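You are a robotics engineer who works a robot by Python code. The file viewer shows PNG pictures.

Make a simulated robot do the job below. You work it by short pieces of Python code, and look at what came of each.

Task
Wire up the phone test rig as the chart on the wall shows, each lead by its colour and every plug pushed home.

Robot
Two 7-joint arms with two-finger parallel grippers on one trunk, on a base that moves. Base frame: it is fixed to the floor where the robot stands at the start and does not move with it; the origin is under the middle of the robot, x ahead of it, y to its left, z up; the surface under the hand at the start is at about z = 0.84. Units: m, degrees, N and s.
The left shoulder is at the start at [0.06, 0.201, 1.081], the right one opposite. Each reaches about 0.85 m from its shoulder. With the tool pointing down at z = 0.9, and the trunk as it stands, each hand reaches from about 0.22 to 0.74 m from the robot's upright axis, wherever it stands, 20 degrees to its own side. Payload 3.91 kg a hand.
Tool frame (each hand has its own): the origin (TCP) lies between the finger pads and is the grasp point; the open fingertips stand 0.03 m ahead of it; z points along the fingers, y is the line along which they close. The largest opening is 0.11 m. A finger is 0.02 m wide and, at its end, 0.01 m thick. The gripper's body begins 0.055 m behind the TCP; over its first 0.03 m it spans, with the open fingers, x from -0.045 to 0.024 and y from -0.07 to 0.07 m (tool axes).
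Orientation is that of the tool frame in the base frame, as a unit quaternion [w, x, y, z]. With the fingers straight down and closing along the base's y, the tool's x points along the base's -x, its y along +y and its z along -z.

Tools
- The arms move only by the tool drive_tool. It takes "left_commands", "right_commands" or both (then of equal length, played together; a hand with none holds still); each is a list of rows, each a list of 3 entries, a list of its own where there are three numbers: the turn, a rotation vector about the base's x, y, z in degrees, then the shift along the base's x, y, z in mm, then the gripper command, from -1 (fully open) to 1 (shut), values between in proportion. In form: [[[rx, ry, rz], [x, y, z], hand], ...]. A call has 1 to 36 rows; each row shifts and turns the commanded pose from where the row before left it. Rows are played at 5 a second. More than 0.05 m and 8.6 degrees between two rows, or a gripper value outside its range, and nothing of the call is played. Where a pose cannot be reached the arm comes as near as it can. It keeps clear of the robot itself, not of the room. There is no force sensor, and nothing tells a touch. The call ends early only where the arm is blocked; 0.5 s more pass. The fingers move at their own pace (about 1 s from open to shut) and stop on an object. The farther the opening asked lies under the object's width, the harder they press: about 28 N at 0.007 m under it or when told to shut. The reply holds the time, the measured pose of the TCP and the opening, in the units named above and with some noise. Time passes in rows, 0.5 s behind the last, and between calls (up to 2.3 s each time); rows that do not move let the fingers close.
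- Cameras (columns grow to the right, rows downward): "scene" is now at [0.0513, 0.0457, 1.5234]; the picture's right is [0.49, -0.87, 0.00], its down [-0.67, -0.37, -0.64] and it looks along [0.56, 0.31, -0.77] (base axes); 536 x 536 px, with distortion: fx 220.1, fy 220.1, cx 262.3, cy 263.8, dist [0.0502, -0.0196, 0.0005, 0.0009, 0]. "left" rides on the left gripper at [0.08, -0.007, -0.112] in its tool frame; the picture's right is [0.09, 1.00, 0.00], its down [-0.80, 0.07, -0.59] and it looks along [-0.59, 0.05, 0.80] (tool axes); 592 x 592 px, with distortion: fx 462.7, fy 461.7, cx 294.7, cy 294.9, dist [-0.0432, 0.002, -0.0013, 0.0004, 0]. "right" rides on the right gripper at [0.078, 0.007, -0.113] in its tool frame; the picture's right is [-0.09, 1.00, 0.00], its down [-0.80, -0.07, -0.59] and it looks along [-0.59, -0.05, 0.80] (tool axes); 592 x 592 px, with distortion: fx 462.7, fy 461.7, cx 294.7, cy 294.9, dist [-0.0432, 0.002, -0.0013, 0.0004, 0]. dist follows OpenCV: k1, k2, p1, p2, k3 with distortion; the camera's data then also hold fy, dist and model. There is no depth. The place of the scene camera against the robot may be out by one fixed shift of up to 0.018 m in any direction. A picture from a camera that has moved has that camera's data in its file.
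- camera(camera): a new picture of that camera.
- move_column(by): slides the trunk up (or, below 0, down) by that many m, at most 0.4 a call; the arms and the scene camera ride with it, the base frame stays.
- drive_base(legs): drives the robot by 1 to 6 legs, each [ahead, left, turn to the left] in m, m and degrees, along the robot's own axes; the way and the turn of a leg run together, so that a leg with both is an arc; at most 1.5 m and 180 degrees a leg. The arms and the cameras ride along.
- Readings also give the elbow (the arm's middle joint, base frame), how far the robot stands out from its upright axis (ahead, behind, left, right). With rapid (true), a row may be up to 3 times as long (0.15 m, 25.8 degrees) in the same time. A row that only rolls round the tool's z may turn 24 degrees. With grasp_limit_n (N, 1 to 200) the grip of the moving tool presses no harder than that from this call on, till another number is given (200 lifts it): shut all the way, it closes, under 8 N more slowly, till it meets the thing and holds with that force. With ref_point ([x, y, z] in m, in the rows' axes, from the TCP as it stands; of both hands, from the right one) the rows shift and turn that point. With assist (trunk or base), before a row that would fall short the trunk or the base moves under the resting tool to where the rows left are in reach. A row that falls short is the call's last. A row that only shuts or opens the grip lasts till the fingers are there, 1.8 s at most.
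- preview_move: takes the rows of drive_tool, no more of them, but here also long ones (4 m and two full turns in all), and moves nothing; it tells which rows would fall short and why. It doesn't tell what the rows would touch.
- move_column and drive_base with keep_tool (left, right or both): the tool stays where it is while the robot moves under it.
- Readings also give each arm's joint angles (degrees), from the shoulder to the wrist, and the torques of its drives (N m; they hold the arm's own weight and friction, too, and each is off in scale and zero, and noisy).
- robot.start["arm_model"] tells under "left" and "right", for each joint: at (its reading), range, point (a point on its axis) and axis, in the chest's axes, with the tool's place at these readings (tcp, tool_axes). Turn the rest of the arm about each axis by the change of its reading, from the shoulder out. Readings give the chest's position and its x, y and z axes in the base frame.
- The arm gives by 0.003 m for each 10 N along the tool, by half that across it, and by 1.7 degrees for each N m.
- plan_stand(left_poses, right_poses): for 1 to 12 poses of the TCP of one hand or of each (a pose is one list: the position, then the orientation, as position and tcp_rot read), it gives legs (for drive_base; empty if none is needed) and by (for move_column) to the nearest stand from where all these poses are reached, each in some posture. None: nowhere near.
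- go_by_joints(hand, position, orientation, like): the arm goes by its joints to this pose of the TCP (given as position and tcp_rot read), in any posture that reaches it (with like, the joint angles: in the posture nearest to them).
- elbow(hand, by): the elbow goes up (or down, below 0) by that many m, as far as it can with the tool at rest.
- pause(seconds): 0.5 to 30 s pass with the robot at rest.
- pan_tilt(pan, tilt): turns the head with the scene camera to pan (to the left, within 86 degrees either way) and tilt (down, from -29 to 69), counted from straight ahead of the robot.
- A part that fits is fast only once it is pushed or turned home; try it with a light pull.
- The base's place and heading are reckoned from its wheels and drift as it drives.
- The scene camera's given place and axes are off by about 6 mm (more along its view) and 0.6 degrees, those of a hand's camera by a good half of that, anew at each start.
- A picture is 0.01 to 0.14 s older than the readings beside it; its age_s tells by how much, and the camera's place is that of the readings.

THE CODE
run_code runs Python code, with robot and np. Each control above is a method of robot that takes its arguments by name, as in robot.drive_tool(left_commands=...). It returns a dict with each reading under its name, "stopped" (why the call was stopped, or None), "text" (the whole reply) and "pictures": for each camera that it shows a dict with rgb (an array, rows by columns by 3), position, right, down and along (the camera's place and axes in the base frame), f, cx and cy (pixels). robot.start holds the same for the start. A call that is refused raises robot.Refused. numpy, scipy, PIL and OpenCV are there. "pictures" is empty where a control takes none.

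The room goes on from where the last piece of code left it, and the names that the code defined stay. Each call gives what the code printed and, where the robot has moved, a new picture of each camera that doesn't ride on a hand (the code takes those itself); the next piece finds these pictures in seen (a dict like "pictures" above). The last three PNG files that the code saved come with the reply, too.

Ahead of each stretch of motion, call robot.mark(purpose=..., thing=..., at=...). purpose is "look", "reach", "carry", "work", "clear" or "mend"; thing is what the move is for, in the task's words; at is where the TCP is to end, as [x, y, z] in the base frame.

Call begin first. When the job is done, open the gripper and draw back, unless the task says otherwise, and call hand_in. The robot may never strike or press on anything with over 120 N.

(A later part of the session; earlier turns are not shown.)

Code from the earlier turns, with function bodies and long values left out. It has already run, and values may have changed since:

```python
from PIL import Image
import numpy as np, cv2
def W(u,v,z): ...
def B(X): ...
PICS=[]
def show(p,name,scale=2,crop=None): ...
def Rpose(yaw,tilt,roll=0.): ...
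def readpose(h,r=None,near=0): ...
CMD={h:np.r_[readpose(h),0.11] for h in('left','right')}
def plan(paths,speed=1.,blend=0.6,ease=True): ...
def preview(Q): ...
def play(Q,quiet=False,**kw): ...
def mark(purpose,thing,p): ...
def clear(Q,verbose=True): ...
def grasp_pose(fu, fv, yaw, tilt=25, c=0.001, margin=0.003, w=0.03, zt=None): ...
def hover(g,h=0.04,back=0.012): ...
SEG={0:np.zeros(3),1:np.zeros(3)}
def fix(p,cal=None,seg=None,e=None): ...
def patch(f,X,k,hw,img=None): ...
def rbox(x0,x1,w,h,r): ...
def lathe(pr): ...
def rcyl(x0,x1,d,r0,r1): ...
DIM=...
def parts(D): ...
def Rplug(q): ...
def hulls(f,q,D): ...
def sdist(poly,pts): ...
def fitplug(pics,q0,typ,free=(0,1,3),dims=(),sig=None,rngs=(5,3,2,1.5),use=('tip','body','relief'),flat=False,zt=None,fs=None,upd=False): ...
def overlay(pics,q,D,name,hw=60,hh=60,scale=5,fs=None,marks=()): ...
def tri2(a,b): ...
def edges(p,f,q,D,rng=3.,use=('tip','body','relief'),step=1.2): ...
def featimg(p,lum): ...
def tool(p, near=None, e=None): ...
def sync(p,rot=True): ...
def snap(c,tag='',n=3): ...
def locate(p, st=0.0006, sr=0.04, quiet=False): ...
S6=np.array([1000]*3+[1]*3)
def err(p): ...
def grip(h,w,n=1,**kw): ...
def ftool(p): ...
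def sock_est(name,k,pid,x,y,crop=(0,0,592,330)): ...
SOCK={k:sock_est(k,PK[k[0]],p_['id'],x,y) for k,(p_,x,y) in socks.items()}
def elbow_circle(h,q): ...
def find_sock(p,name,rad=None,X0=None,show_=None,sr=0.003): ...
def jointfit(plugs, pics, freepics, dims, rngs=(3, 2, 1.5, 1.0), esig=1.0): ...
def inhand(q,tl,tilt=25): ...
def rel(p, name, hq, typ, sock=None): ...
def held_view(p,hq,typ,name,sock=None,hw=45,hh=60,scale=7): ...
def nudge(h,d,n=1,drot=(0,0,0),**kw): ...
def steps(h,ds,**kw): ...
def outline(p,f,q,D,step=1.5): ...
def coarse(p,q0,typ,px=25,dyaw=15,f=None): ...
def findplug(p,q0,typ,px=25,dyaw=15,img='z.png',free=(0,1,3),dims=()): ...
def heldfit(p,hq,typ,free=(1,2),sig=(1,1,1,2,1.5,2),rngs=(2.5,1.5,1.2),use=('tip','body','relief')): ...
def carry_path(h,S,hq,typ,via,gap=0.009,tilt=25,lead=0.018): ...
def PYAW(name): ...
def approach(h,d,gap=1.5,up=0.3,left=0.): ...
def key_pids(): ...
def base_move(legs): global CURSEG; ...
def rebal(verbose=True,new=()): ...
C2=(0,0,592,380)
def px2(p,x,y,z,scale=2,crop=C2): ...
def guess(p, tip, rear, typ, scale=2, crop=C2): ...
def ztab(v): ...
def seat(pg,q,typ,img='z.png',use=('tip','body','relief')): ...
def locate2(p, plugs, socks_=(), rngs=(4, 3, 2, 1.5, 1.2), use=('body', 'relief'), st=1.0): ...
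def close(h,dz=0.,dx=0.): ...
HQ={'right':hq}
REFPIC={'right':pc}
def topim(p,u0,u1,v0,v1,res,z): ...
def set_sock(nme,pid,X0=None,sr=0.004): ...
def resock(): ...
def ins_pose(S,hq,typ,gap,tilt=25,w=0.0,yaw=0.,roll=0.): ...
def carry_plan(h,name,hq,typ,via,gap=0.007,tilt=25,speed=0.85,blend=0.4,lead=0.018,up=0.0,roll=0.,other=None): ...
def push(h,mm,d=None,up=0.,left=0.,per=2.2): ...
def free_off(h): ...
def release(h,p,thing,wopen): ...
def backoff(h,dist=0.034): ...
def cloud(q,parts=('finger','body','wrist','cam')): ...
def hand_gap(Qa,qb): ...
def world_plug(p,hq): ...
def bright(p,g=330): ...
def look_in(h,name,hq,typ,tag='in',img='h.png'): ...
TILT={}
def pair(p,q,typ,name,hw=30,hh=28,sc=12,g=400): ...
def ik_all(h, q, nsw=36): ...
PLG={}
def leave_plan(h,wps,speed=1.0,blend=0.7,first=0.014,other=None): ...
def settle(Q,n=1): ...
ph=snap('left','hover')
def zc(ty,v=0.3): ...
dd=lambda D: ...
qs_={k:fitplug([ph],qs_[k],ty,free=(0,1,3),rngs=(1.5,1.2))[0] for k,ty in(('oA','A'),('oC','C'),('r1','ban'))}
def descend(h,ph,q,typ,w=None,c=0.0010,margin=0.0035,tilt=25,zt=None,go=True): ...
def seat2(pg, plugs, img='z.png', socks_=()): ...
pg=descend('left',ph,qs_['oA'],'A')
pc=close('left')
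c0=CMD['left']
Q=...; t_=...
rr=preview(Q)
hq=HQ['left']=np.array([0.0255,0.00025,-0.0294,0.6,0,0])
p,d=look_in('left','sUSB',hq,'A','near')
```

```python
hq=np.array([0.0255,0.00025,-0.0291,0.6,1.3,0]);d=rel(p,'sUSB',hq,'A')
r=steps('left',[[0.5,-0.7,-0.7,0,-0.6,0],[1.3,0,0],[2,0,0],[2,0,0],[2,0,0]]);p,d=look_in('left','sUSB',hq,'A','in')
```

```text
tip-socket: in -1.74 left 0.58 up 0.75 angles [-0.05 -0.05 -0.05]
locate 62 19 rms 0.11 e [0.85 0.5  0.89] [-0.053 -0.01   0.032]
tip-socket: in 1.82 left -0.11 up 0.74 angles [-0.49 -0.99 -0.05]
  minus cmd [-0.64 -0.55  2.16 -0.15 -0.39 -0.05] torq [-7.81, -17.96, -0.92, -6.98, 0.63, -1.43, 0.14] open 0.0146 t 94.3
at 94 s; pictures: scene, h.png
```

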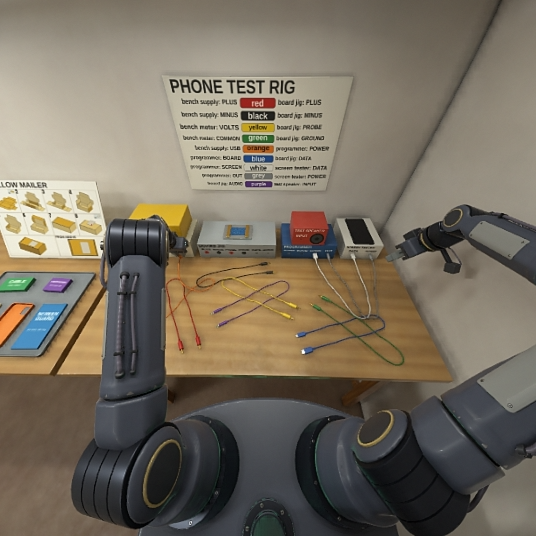

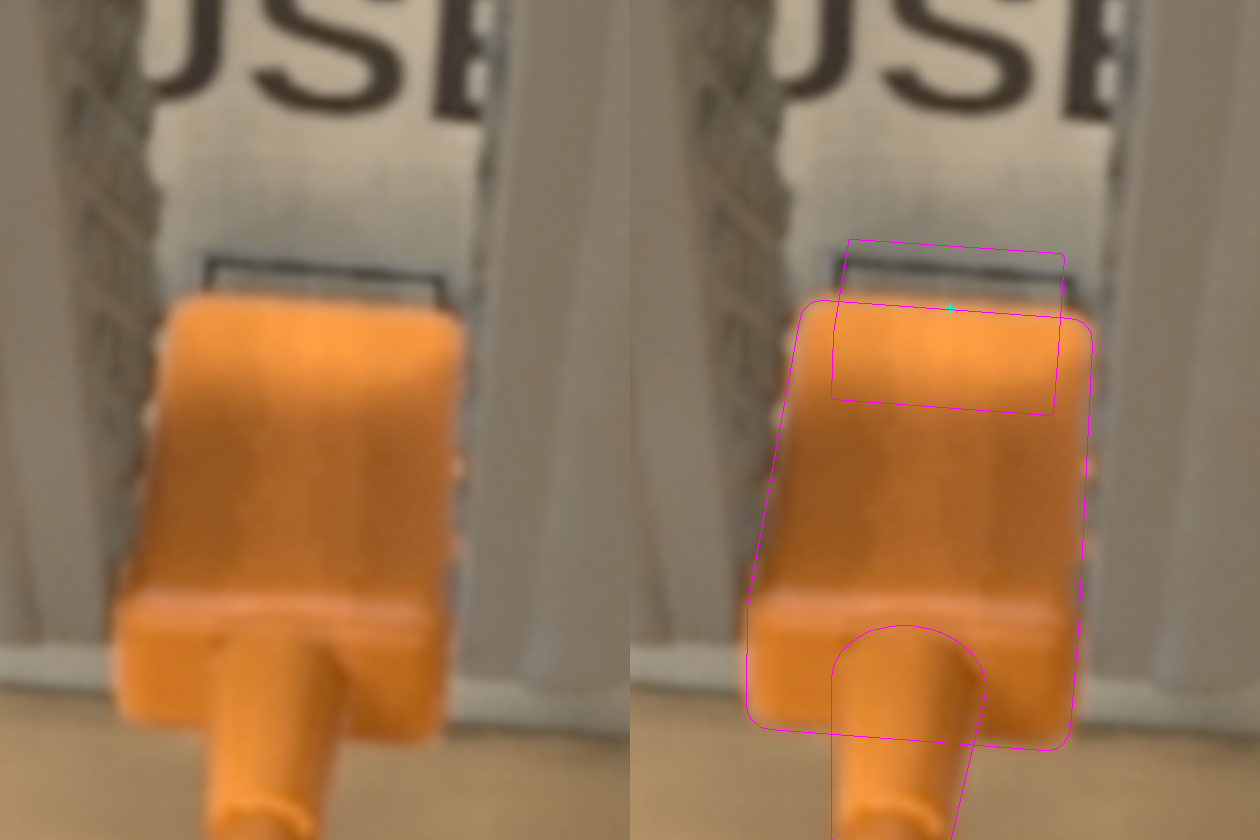

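```python
r=steps('left',[[2.2,0,0.3],[2.2,0,0.3],[2.2,0,0],[1.8,0,0]]);p,d=look_in('left','sUSB',hq,'A','in')
def seated(p,name,typ,img='z.png'):
    q0=np.r_[SOCK[name],PYAW(name),0,0];p['hm']=np.full((592,592),255,np.uint8)
    qq,_=fitplug([p],q0,typ,free=(0,3,4),sig=[3,1,1,2,3,1],rngs=(3,2,1.5,1),use=('body','relief'));p.pop('hm');print(name,'face - panel %.2f mm'%((qq[0]-q0[0])*1000),'yaw %.1f pitch %.1f'%(qq[3],qq[4]))
    if img: pair(p,q0,typ,img,42,55,7,300)
seated(p,'sUSB','A',None)
```

```text
locate 63 17 rms 0.10 e [0.93 1.65 0.91] [ 0.012 -0.006  0.01 ]
tip-socket: in 6.74 left 0.21 up 0.70 angles [-0.57 -1.87 -0.17]
  minus cmd [-3.66 -0.14  2.02 -0.23 -1.27 -0.17] torq [-10.28, -19.29, -0.31, -10.34, 1.29, -3.02, 0.2] open 0.0146 t 95.4
plug [0.8099 0.3856 0.8724] [-0.67  1.06  0.  ] {} med 0.29 n 183 sd [0.09 0.08 0.36]
sUSB face - panel 0.76 mm yaw -0.7 pitch 1.1
at 95 s; pictures: scene, h.png
```

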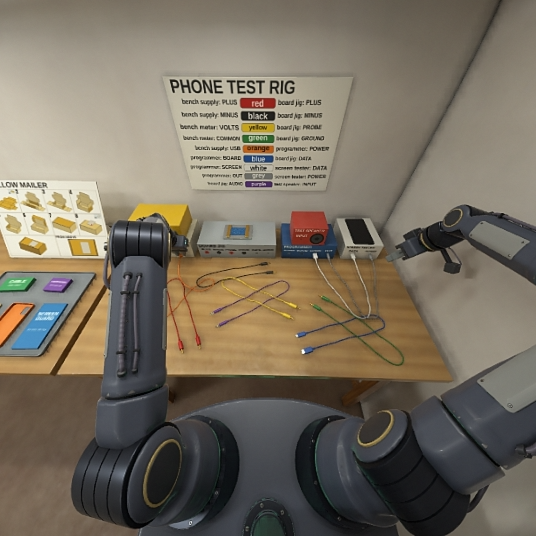

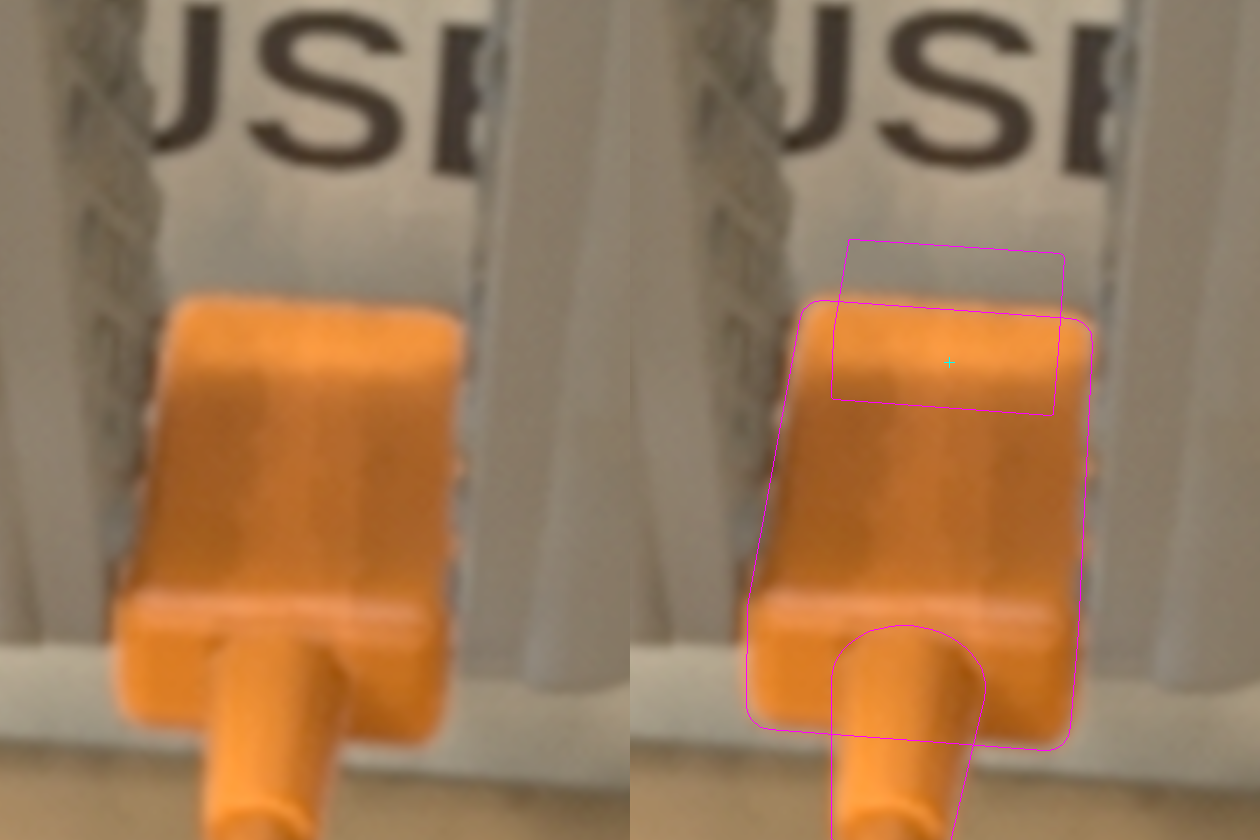

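```python
def ztab(v): return 0.8402+0.0005*(v+0.15)/0.7
ZT=0.8404
release('left',p,'orange lead plug in bench supply USB',0.028)
q=qs_['r1'];g=grasp_pose(q[0],q[1],q[3],w=0.028);hv=hover(g,0.045)
Q=leave_plan('left',[[0.68,0.38,0.98,-25,25,0,0.028],[0.54,0.33,0.97,-100,25,0,0.028],hv]);clear(Q['left']);rr=preview(Q)
```

```text
clearance [(('finger', 'met'), np.float64(10.9)), (('finger', 'sup'), np.float64(11.1)), (('body', 'met'), np.float64(13.9)), (('wrist', 'met'), np.float64(30.2))]
23 rows: every row is in reach
at 96 s; pictures: scene
```

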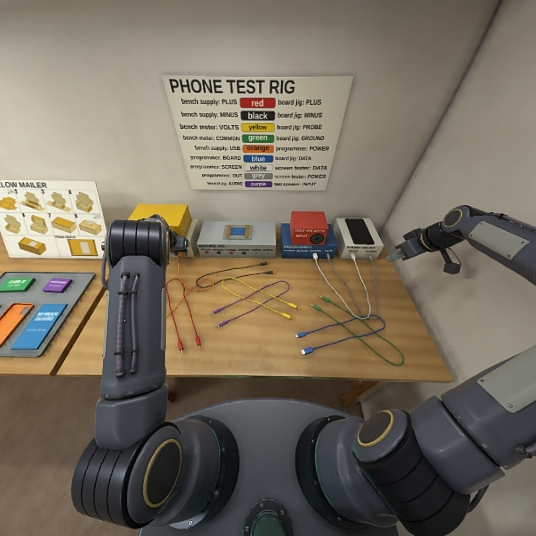

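```python
mark('reach','red lead, first plug',g)
r=play(Q);ph=snap('left','hover');err(ph);show(ph,'l.png',2,C2);print(B(r['left_elbow']))
PLG['r1']=qs_['r1'].copy()
for k in('r1','r2'): PLG[k][2]=zc('ban');PLG[k]=findplug(ph,PLG[k],'ban',img=None)
Image.fromarray(np.hstack([overlay([ph],PLG[k],DIM['ban'],None,40,55,5) for k in('r1','r2')])).save('z.png')
```

```text
t 102.1 left read [   0.4472    0.3164    0.9167 -153.3855   24.9773   -0.0863] cmd [   0.4471    0.3146    0.9178 -153.4719   25.        0.        0.028 ] open 0.0275 q [5.3, 31.1, -12.2, 107.9, -8.7, 61.3, -161.2]
tool [   0.4437    0.314     0.9171 -153.3305   25.1615   -0.0927] minus cmd [-3.31 -0.61 -0.7   0.14  0.16 -0.09] open 0.0275
[0.334  0.3559 1.3465]
coarse [   0.4139    0.2964    0.846  -153.4719    0.        0.    ] 4.61
plug [0.4138 0.2963 0.846 ] [-153.49    0.      0.  ] {} med 0.24 n 175 sd [0.08 0.06 0.18]
coarse [   0.4273    0.2455    0.846  -155.5206    0.        0.    ] 4.59
plug [0.4273 0.2456 0.846 ] [-155.71    0.      0.  ] {} med 0.39 n 166 sd [0.09 0.09 0.28]
at 102 s; pictures: scene, l.png, z.png
```

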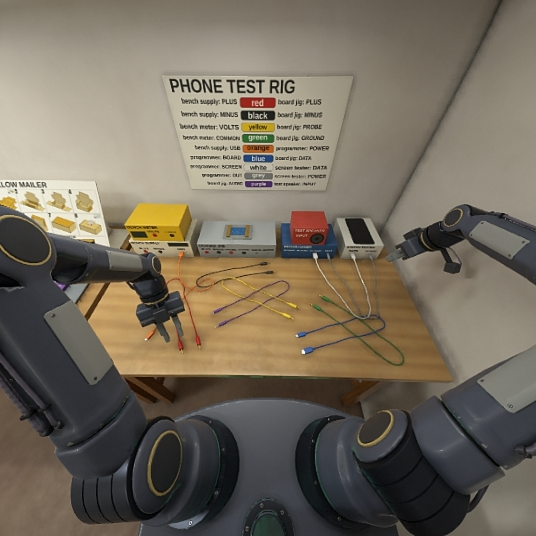

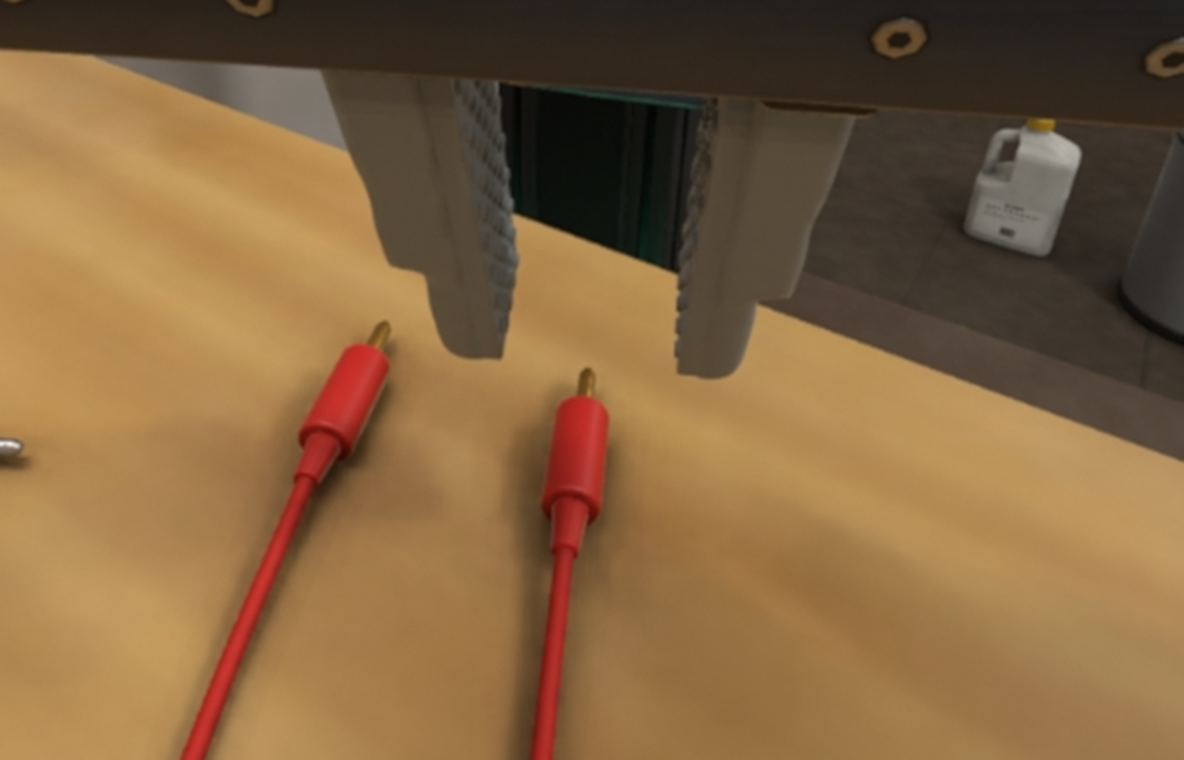

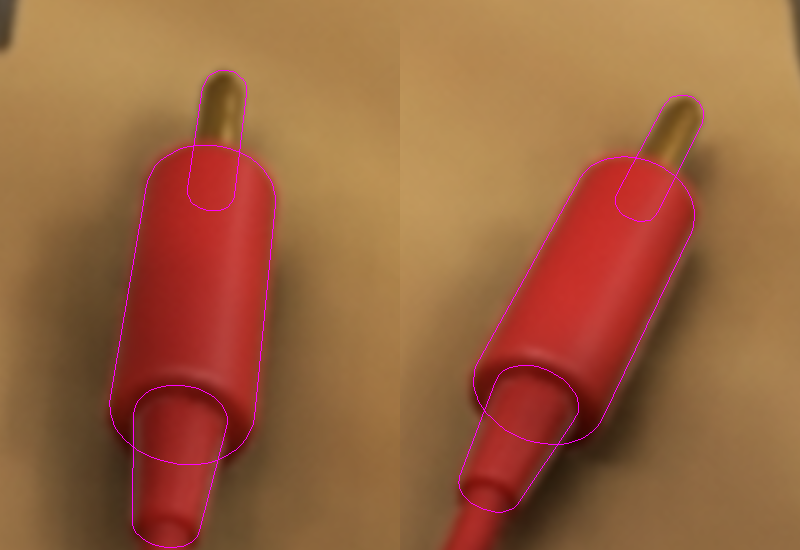

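```python
DIM['ban'].update(L=25.6,W=11.4,l=14.2)
for k in('r1','r2'): PLG[k]=fitplug([ph],PLG[k],'ban',free=(0,1,3),rngs=(1.5,1.2))[0]
pg=descend('left',ph,PLG['r1'],'ban',c=0.0008);hz=seat2(pg,[(PLG['r1'],'ban'),(PLG['r2'],'ban')])
```

```text
plug [0.4138 0.2963 0.846 ] [-153.54    0.      0.  ] {} med 0.29 n 175 sd [0.07 0.05 0.19]
plug [0.4273 0.2456 0.846 ] [-155.51    0.      0.  ] {} med 0.35 n 167 sd [0.07 0.09 0.26]
clearance [(('finger', 'table'), np.float64(0.9)), (('cam', 'table'), np.float64(69.8)), (('body', 'table'), np.float64(72.0)), (('wrist', 'table'), np.float64(96.5))]
locate: no features
tool [   0.4368    0.3078    0.8723 -153.8222   24.9362   -0.0494] minus cmd [ 0.4   0.22 -0.39 -0.28 -0.06 -0.05] open 0.026
read-cmd [ 3.86  0.88 -0.23 -0.35  0.08 -0.02] q [7.2, 36.9, -11.7, 109.8, -9.3, 53.3, -161.3] torq [-4.63, -13.01, 1.03, -2.27, 0.21, 0.48, 0.14]
shift [0.81 0.34 0.36]
tool [   0.4367    0.3071    0.8727 -153.8222   24.9362   -0.0494] minus cmd [ 0.31 -0.4  -0.03 -0.28 -0.06 -0.05] open 0.026
inhand [ 0.0254 -0.0003 -0.0267  0.2792  0.064   0.0491] tip clearance 0.8 margin 3.6
at 104 s; pictures: scene, z.png
```

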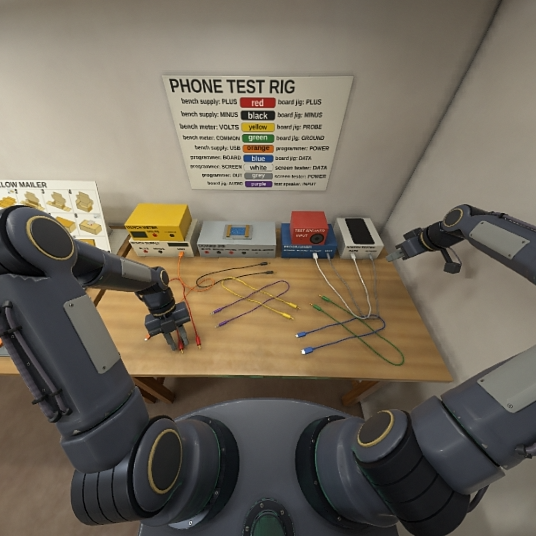

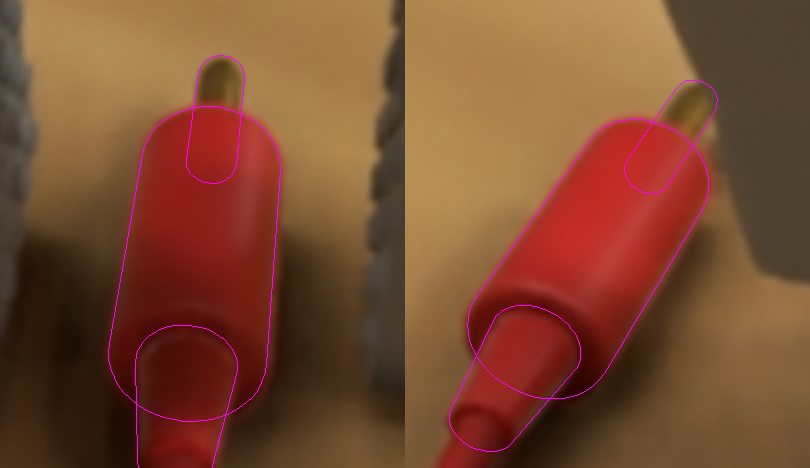

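```python
def offs_model(h):
    A=[];b=[]
    for p_ in PICS:
        if p_['cam']==h and p_['seg']>0 and p_['tag'] in('hover','atgrasp','pre','mid','look','retreat','near'):
            tl=tool(p_,0);rd=readpose(h,p_['rd'],0);d=tl[:3]-rd[:3]-np.r_[SEG[p_['seg']][:2],0];A.append(np.c_[Rpose(tl[3],0,0),np.eye(3)]);b.append(d)
    A=np.vstack(A+[np.eye(6)*0.5]);b=np.concatenate(b+[np.zeros(6)]);return np.linalg.lstsq(A,b,rcond=None)[0]
print(offs_model('left')*1000,offs_model('right')*1000)
def rebase(h,yaw_to=0):
    a=offs_model(h)[:3];a[2]=0;d=(Rpose(yaw_to,0,0)-Rpose(CMD[h][3],0,0))@a;CMD[h][:3]+=d;print('rebase',np.round(d*1000,1))
pc=close('left');REFPIC['left']=pc
hq=heldfit(pc,[hz[0],0.0,hz[2],0,0,0],'ban');HQ['left']=hq
rebase('left');c0=CMD['left']
Q,t_=carry_plan('left','sPLUS',hq,'ban',[c0+[0.003,0.002,0.03,4,0,0,0],[0.56,0.45,0.97,-80,25,0,0],[0.68,0.53,0.93,-12,25,0,0]],speed=1.0,blend=0.8,gap=0.008);clear(Q['left']);rr=preview(Q)
if 'every row' in rr['text']:
    mark('carry','red lead plug to bench supply PLUS',t_)
    r=play(Q,quiet=True);p,d=look_in('left','sPLUS',hq,'ban','pre');h2=heldfit(p,hq,'ban',free=(1,2,3,4));print(r['left_joint angles'])
```

```text
[-2.1338 -0.0117 -0.1196 -2.4113  0.47    0.1196] [ 0.1703 -0.204  -0.2915  0.7382  0.3689  0.2915]
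open 0.0104
plug [ 0.0254  0.     -0.0266] [0. 0. 0.] {} med 0.45 n 175 sd [0.03 0.07]
rebase [4.  0.9 0. ]
clearance [(('finger', 'table'), np.float64(12.3)), (('finger', 'met'), np.float64(24.7)), (('finger', 'sup'), np.float64(24.8)), (('body', 'met'), np.float64(28.8))]
24 rows: every row is in reach
locate 67 9 rms 0.08 e [1.05 0.45 1.81] [-0.005 -0.016  0.009]
tip-socket: in -9.76 left -0.35 up -0.07 angles [-0.49 -0.18  0.05]
  minus cmd [-1.68 -0.32  0.05 -0.15 -0.18  0.05] torq [-7.33, -20.71, -1.53, -5.65, 0.28, -0.22, 0.18] open 0.0104 t 110.5
plug [ 0.0254  0.0002 -0.0268] [0.24 0.11 0.  ] {} med 0.42 n 178 sd [0.07 0.06 0.19 0.32]
[14.1, 61.0, -37.1, 47.9, 36.2, 47.6, -48.4]
at 111 s; pictures: scene, h.png
```

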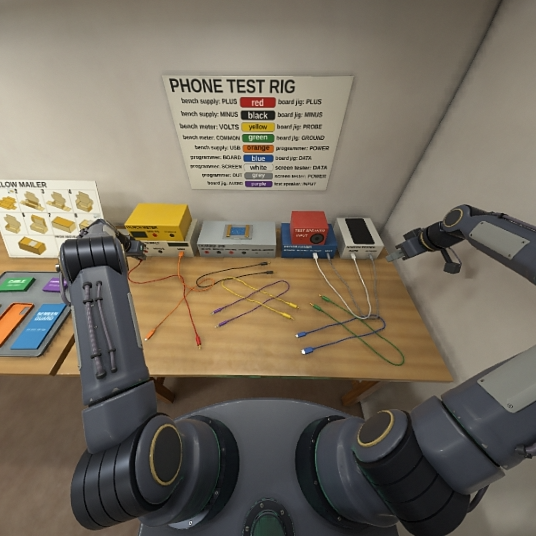

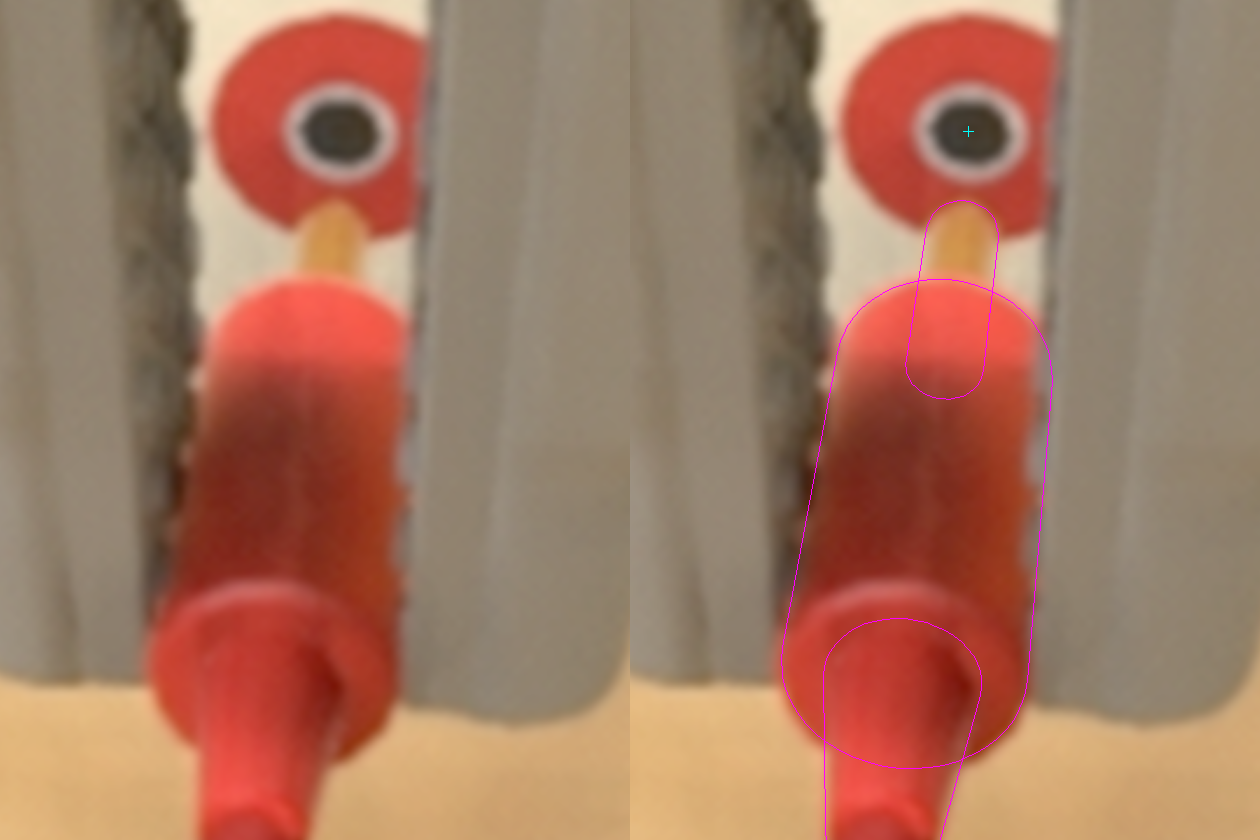

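```python
hq=HQ['left']=np.array([0.0254,0.00015,-0.0267,0.2,0,0]);d=rel(p,'sPLUS',hq,'ban')
def approach(h,d,gap=1.5,up=0.0,left=0.):
    c=np.array([-gap-d[0],left-d[1],up-d[2]])
    return steps(h,[c*[0.4,0.8,0.8],c*[0.6,0.2,0.2]] if c[0]<5.5 else [c*[0.35,0.6,0.6],c*[0.4,0.3,0.3],c*[0.25,0.1,0.1]])
mark('work','push the red lead into bench supply PLUS',CMD['left']+[0.024,0,0,0,0,0,0])
r=approach('left',d,gap=1.5,up=0.1);p,d=look_in('left','sPLUS',hq,'ban','near')
```

```text
tip-socket: in -9.73 left -0.15 up -0.16 angles [-0.49 -0.18  0.05]
locate 68 10 rms 0.07 e [-0.29  1.28  0.49] [ 0.017 -0.007  0.001]
tip-socket: in -1.28 left 0.72 up 0.16 angles [-0.47 -0.16 -0.03]
  minus cmd [-1.46  0.43  0.1  -0.13 -0.16 -0.03] torq [-7.05, -21.0, -1.16, -5.58, 0.34, -0.41, 0.11] open 0.0104 t 111.9
at 112 s; pictures: scene, h.png
```

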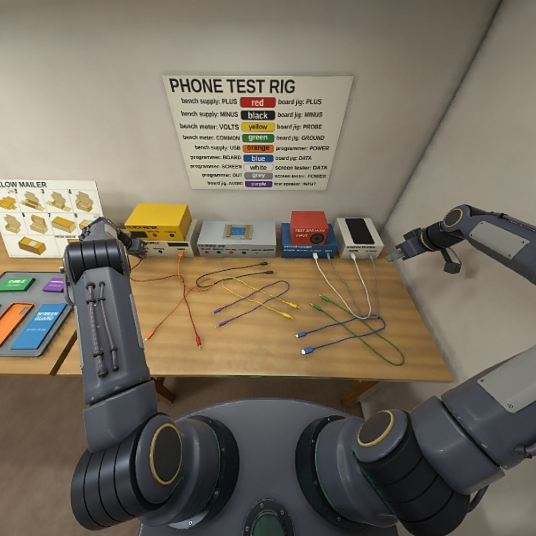

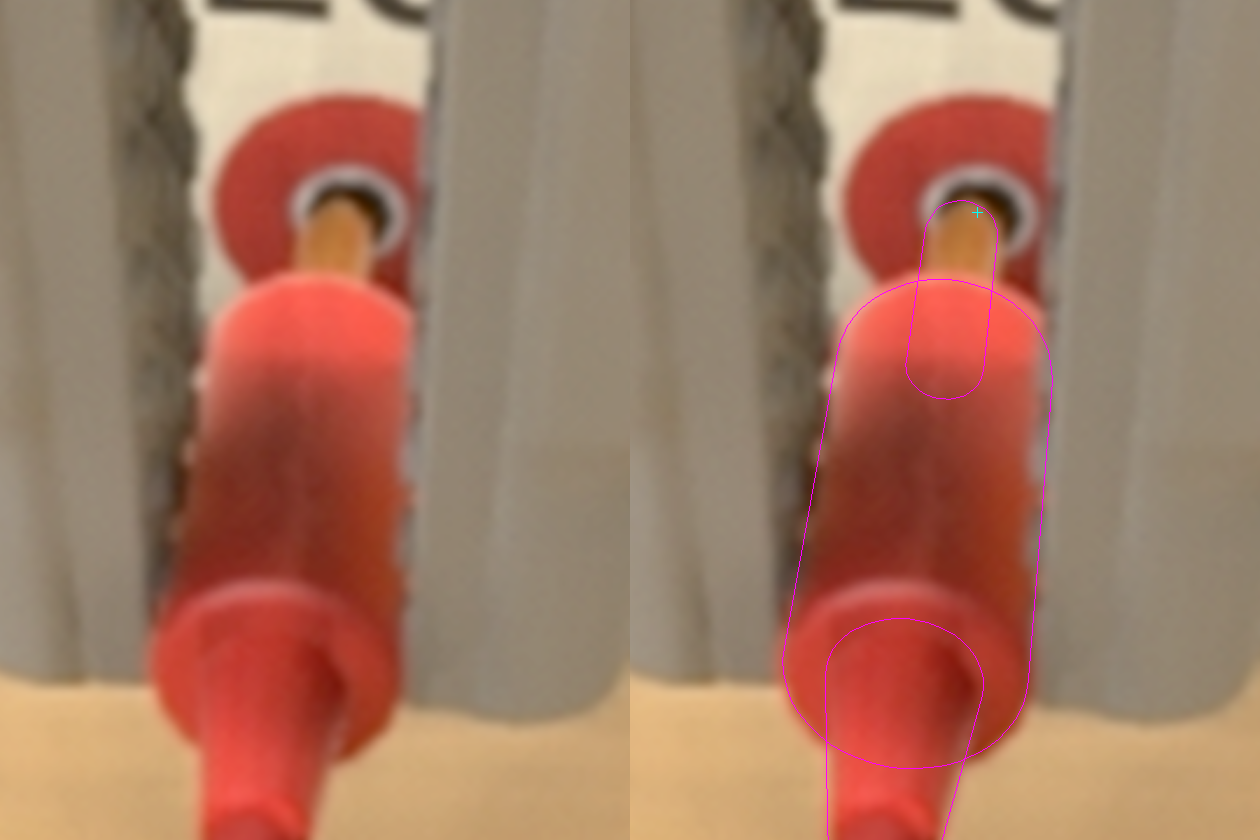

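```python
r=push('left',8.5,d,left=0.1,up=0.1,per=2.7);p,d=look_in('left','sPLUS',hq,'ban','in','z.png')
if d[0]>2.0:
    r=push('left',14.0-d[0]+3.0,per=3);p,d=look_in('left','sPLUS',hq,'ban','in');seated(p,'sPLUS','ban',None)
```

```text
locate 69 13 rms 0.07 e [0.58 1.58 1.08] [ 0.003 -0.008  0.005]
tip-socket: in 6.29 left 0.09 up 0.43 angles [-0.41 -0.53 -0.01]
  minus cmd [-2.22  0.36  0.69 -0.07 -0.53 -0.01] torq [-8.19, -21.87, -0.69, -6.87, 0.67, -0.83, 0.13] open 0.0104 t 113.3
locate 70 14 rms 0.09 e [ 0.1  -0.17  1.29] [-0.006 -0.006  0.003]
tip-socket: in 13.82 left -0.02 up 0.23 angles [-0.3  -1.    0.04]
  minus cmd [-5.18  0.16  0.81  0.04 -1.    0.04] torq [-11.36, -22.72, 0.21, -9.12, 1.39, -1.63, 0.2] open 0.0104 t 114.6
plug [0.8116 0.5354 0.8725] [-0.52  2.48  0.  ] {} med 0.38 n 159 sd [0.16 0.1  0.57]
sPLUS face - panel 1.52 mm yaw -0.5 pitch 2.5
at 115 s; pictures: scene, z.png, h.png
```

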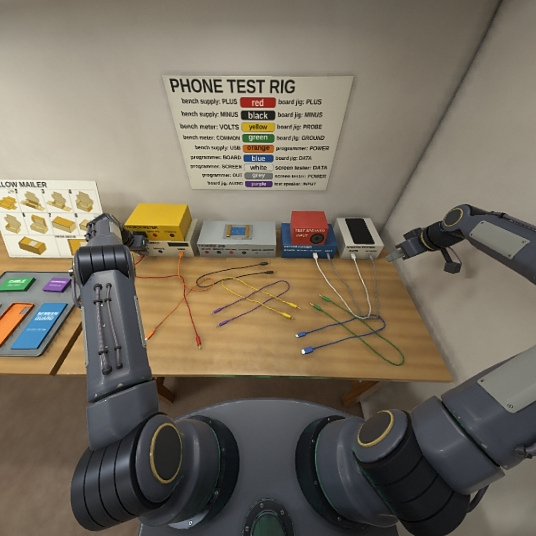

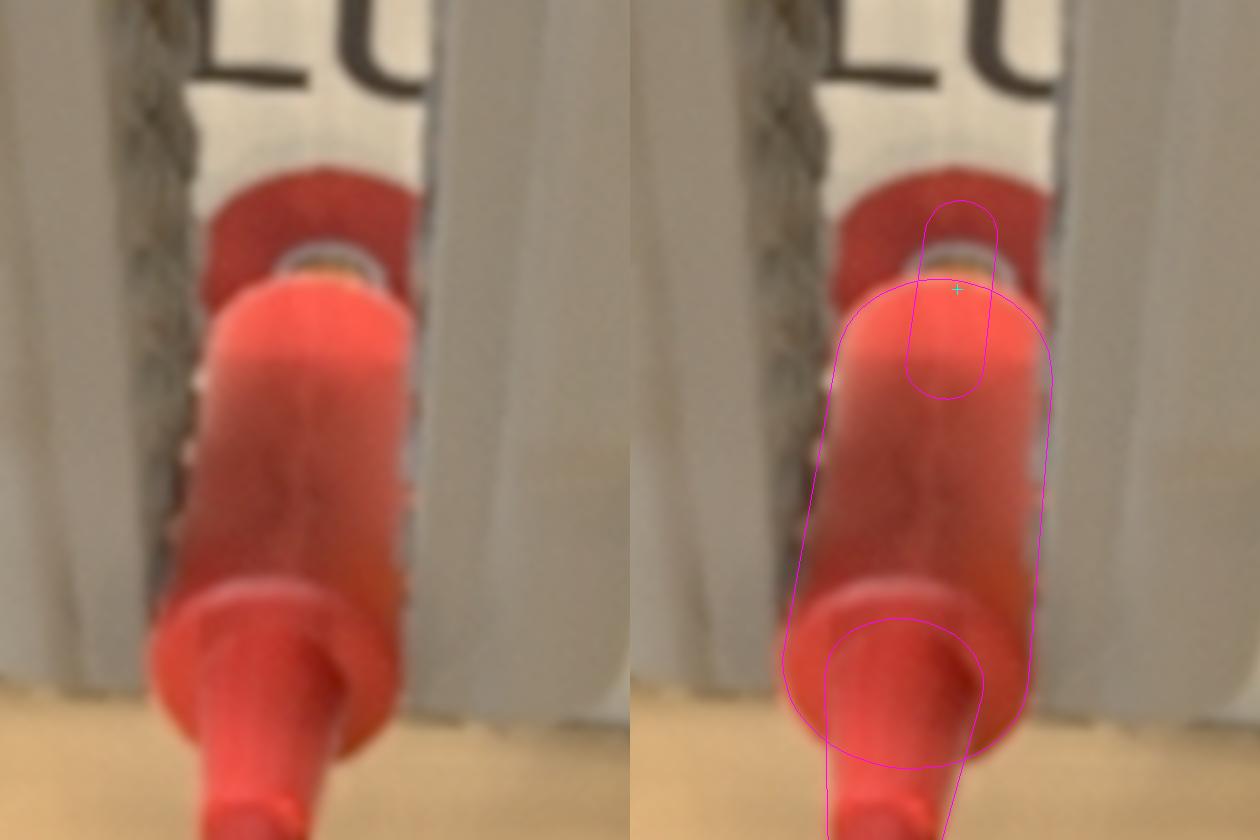

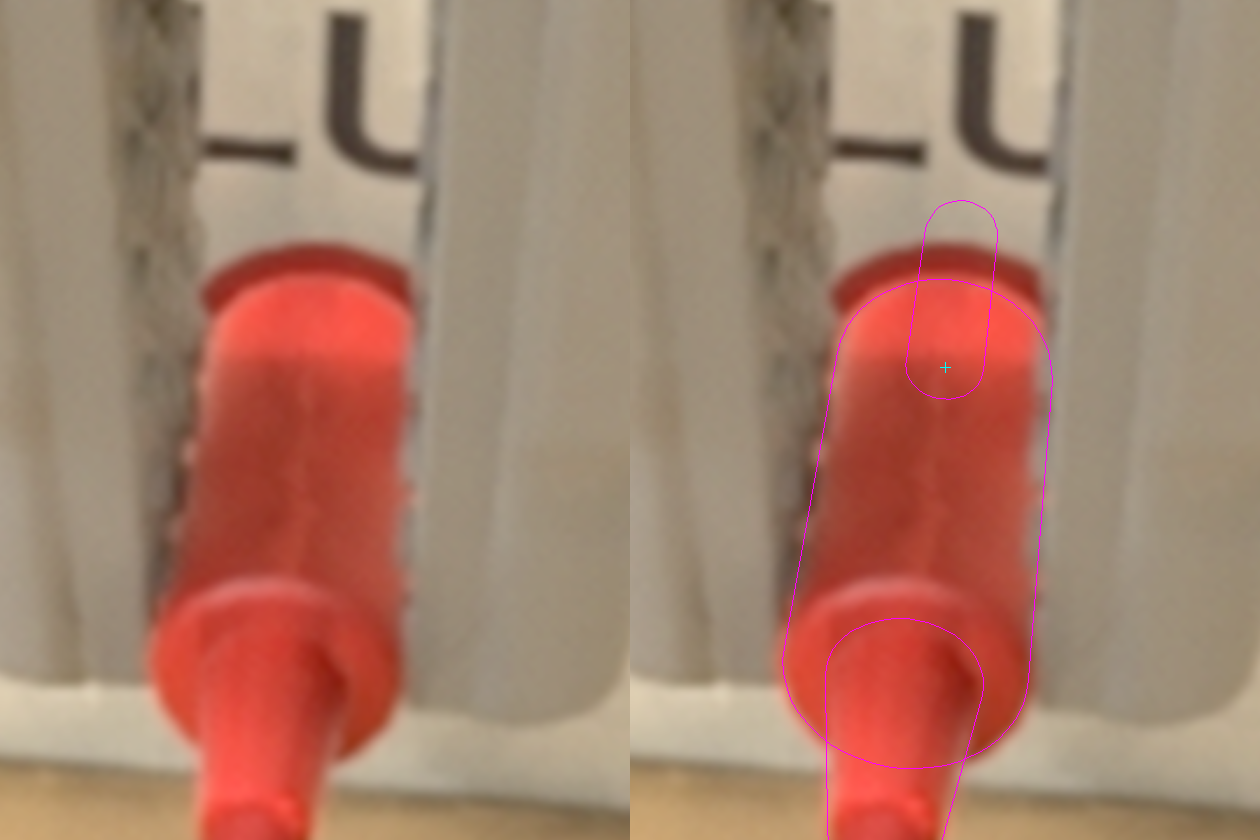

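```python
r=push('left',2.2);p,d=look_in('left','sPLUS',hq,'ban','in',None)
```

```text
locate 71 14 rms 0.07 e [0.66 0.81 1.78] [-0.016 -0.004  0.012]
tip-socket: in 14.44 left -0.03 up 0.18 angles [-0.37 -1.16  0.04]
  minus cmd [-6.68  0.2   0.86 -0.03 -1.16  0.04] torq [-11.92, -22.94, 0.6, -9.9, 1.63, -2.4, 0.18] open 0.0104 t 115.0
at 115 s; pictures: scene
```

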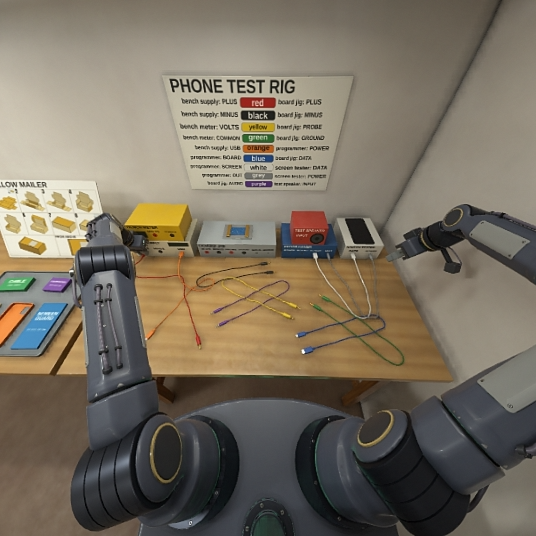

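```python
r=push('left',2.2);p,d=look_in('left','sPLUS',hq,'ban','in')
```

```text
locate 72 14 rms 0.07 e [-0.24  0.25  1.84] [ 0.002 -0.009 -0.001]
tip-socket: in 14.74 left -0.08 up -0.36 angles [-0.6  -1.55 -0.23]
  minus cmd [-8.4   0.44  0.59 -0.26 -1.55 -0.23] torq [-12.02, -23.79, 0.91, -11.08, 1.84, -3.6, 0.2] open 0.0104 t 115.4
at 115 s; pictures: scene, h.png
```

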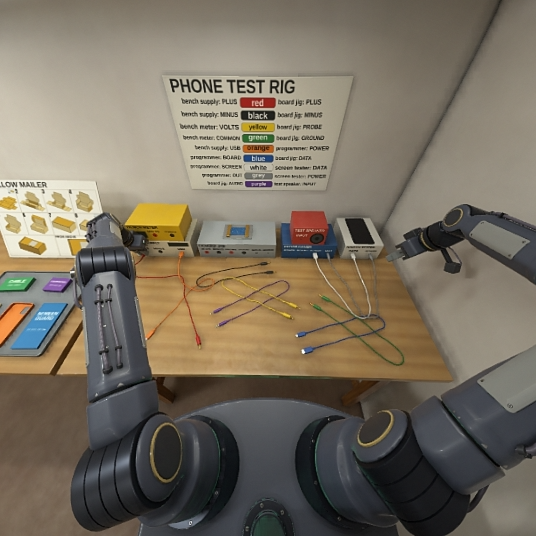

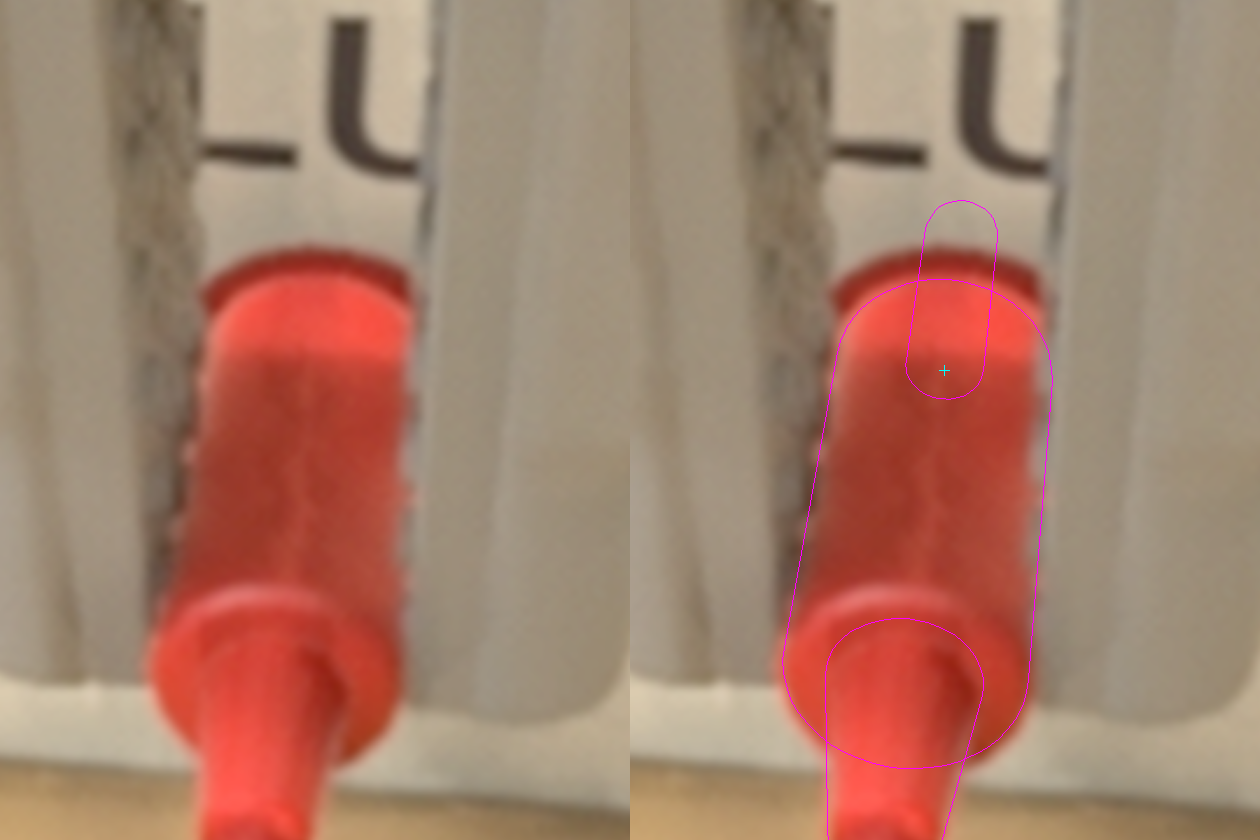

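```python
DIM['ban'].update(l=14.5)
release('left',p,'red lead plug in bench supply PLUS',0.024)
q=PLG['r2'];g=grasp_pose(q[0],q[1],q[3],w=0.027);hv=hover(g,0.045)
Q=leave_plan('left',[[0.68,0.49,0.98,-25,25,0,0.027],[0.54,0.33,0.97,-105,25,0,0.027],hv]);clear(Q['left']);rr=preview(Q)
if 'every row' in rr['text']:
    mark('reach','red lead, second plug',g)
    r=play(Q);ph=snap('left','hover');err(ph);show(ph,'l.png',2,C2)
    PLG['r2']=findplug(ph,PLG['r2'],'ban')
```

```text
clearance [(('finger', 'met'), np.float64(8.4)), (('finger', 'sup'), np.float64(8.5)), (('body', 'met'), np.float64(12.6)), (('wrist', 'met'), np.float64(27.6))]
23 rows: every row is in reach
t 121.7 left read [   0.4612    0.2609    0.916  -155.7107   25.1046   -0.1421] cmd [   0.4607    0.2609    0.9178 -155.5144   25.        0.        0.027 ] open 0.0265 q [-1.8, 34.3, -10.7, 107.5, -6.7, 60.4, -155.9]
tool [   0.4574    0.2606    0.9154 -155.5901   24.9961   -0.048 ] minus cmd [-3.34 -0.25 -2.45 -0.08 -0.   -0.05] open 0.0265
coarse [   0.4283    0.2462    0.846  -155.5144    0.        0.    ] 4.57
plug [0.4277 0.2461 0.846 ] [-155.81    0.      0.  ] {} med 0.33 n 177 sd [0.07 0.05 0.18]
at 122 s; pictures: scene, l.png, z.png
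```

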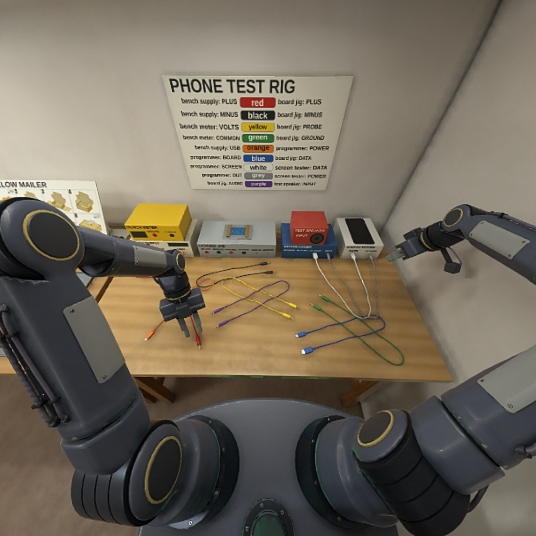

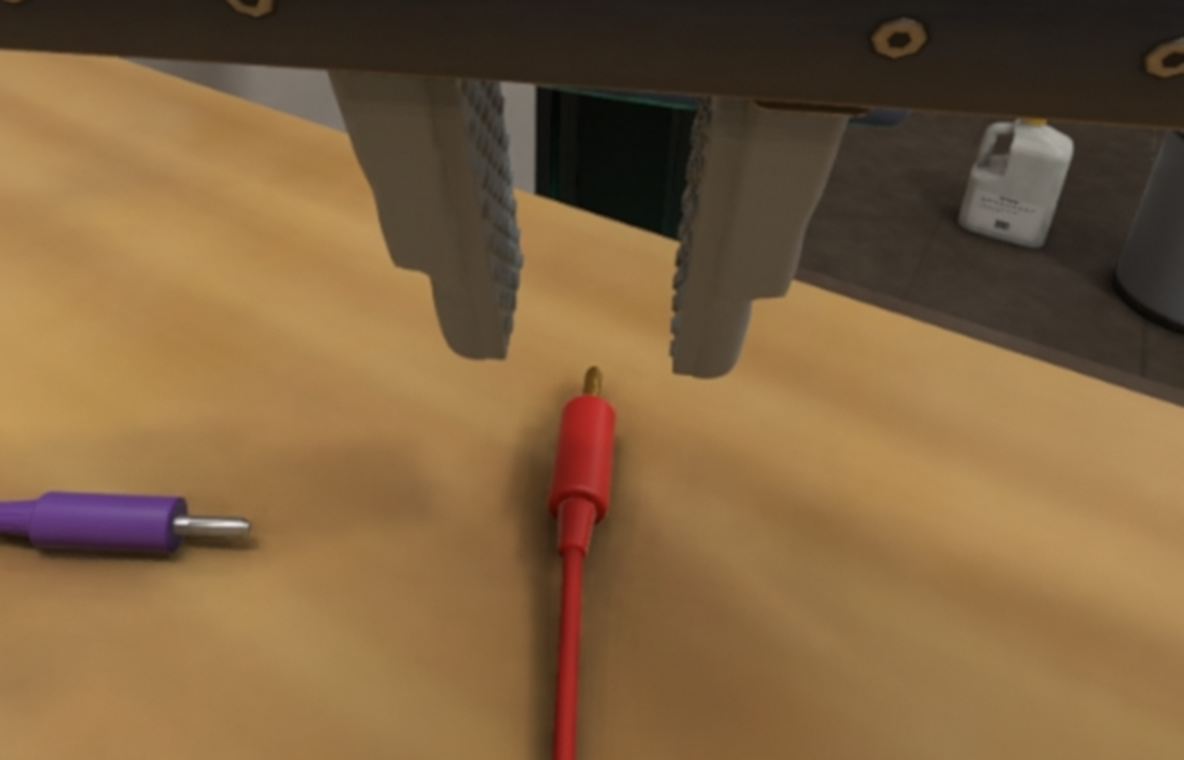

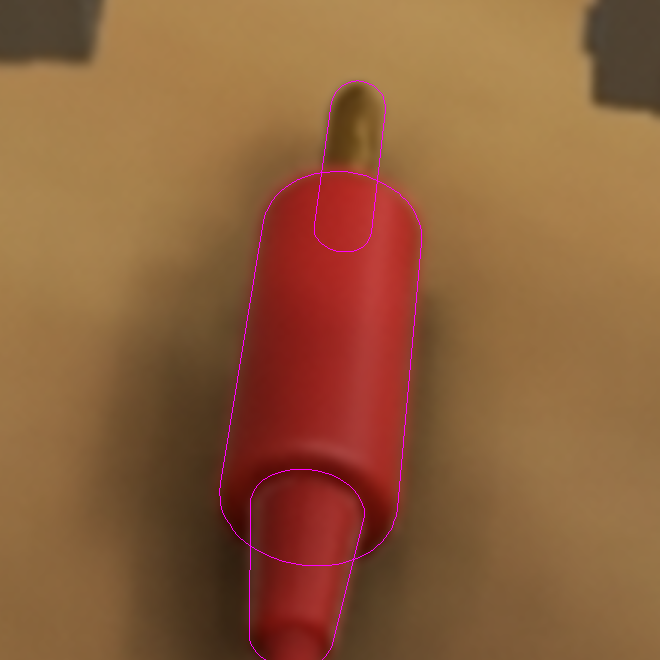

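```python
def hover_snap(h):
    p=snap(h,'hover');p['tilt']=TILT.get(h,25);n=locate(p,st=0.001,quiet=True)
    if n<4:
        p['e']=np.zeros(6);p['e'][2]=0.4*(readpose(h,p['rd'])[2]-tool(p)[2])
    err(p);return p
ph['e']=np.array([0,0,0.0003,0,0,0]);PLG['r2']=findplug(ph,PLG['r2'],'ban',img=None)
DIM['aud'].update(L=25.3,W=9.3,l=13.5,w=3.6,sl=10,s0=6.5,s1=4.5)
q=guess(ph,(251,526),(35,521),'aud');q[2]=zc('aud');q,_=coarse(ph,q,'aud',5,5);PLG['p2'],D_=fitplug([ph],q,'aud',free=(0,1,3),dims=('L','W','l','w','s0'),rngs=(2.5,2,1.5,1.2));overlay([ph],PLG['p2'],D_,'h.png',70,35,7)
DIM['aud']=D_
pg=descend('left',ph,PLG['r2'],'ban',c=0.0008);hz=seat2(pg,[(PLG['r2'],'ban'),(PLG['p2'],'aud')])
```

```text
coarse [   0.4277    0.2461    0.846  -155.8114    0.        0.    ] 4.61
plug [0.4274 0.246  0.846 ] [-155.78    0.      0.  ] {} med 0.32 n 179 sd [0.07 0.05 0.17]
length 40.3
plug [0.4922 0.1942 0.8447] [118.73   0.     0.  ] {'L': np.float64(26.01), 'W': np.float64(9.59), 'l': np.float64(13.44), 'w': np.float64(2.8), 's0': np.float64(7.01)} med 0.16 n 224 sd [0.05 0.07 0.14 0.14 0.04 0.15 0.1  0.29]
clearance [(('finger', 'table'), np.float64(0.9)), (('cam', 'table'), np.float64(69.8)), (('body', 'table'), np.float64(72.0)), (('wrist', 'table'), np.float64(96.4))]
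locate: no features
tool [   0.4508    0.2546    0.8731 -155.6234   24.9699   -0.0898] minus cmd [ 0.42 -1.71  0.41  0.16 -0.03 -0.09] open 0.0265
read-cmd [ 6.65 -1.27  0.3   0.07  0.1  -0.14] q [0.2, 40.0, -10.2, 108.8, -7.1, 53.2, -156.0] torq [-4.59, -12.76, 0.97, -2.18, 0.23, 0.42, 0.13]
shift [1.36 0.73 0.81]
tool [   0.4526    0.256     0.8739 -155.6234   24.9699   -0.0898] minus cmd [ 2.14 -0.35  1.22  0.16 -0.03 -0.09] open 0.0265
inhand [ 0.0271 -0.0012 -0.0279 -0.1613  0.0299  0.0899] tip clearance 2.0 margin 5.3
at 123 s; pictures: scene, h.png, z.png
```

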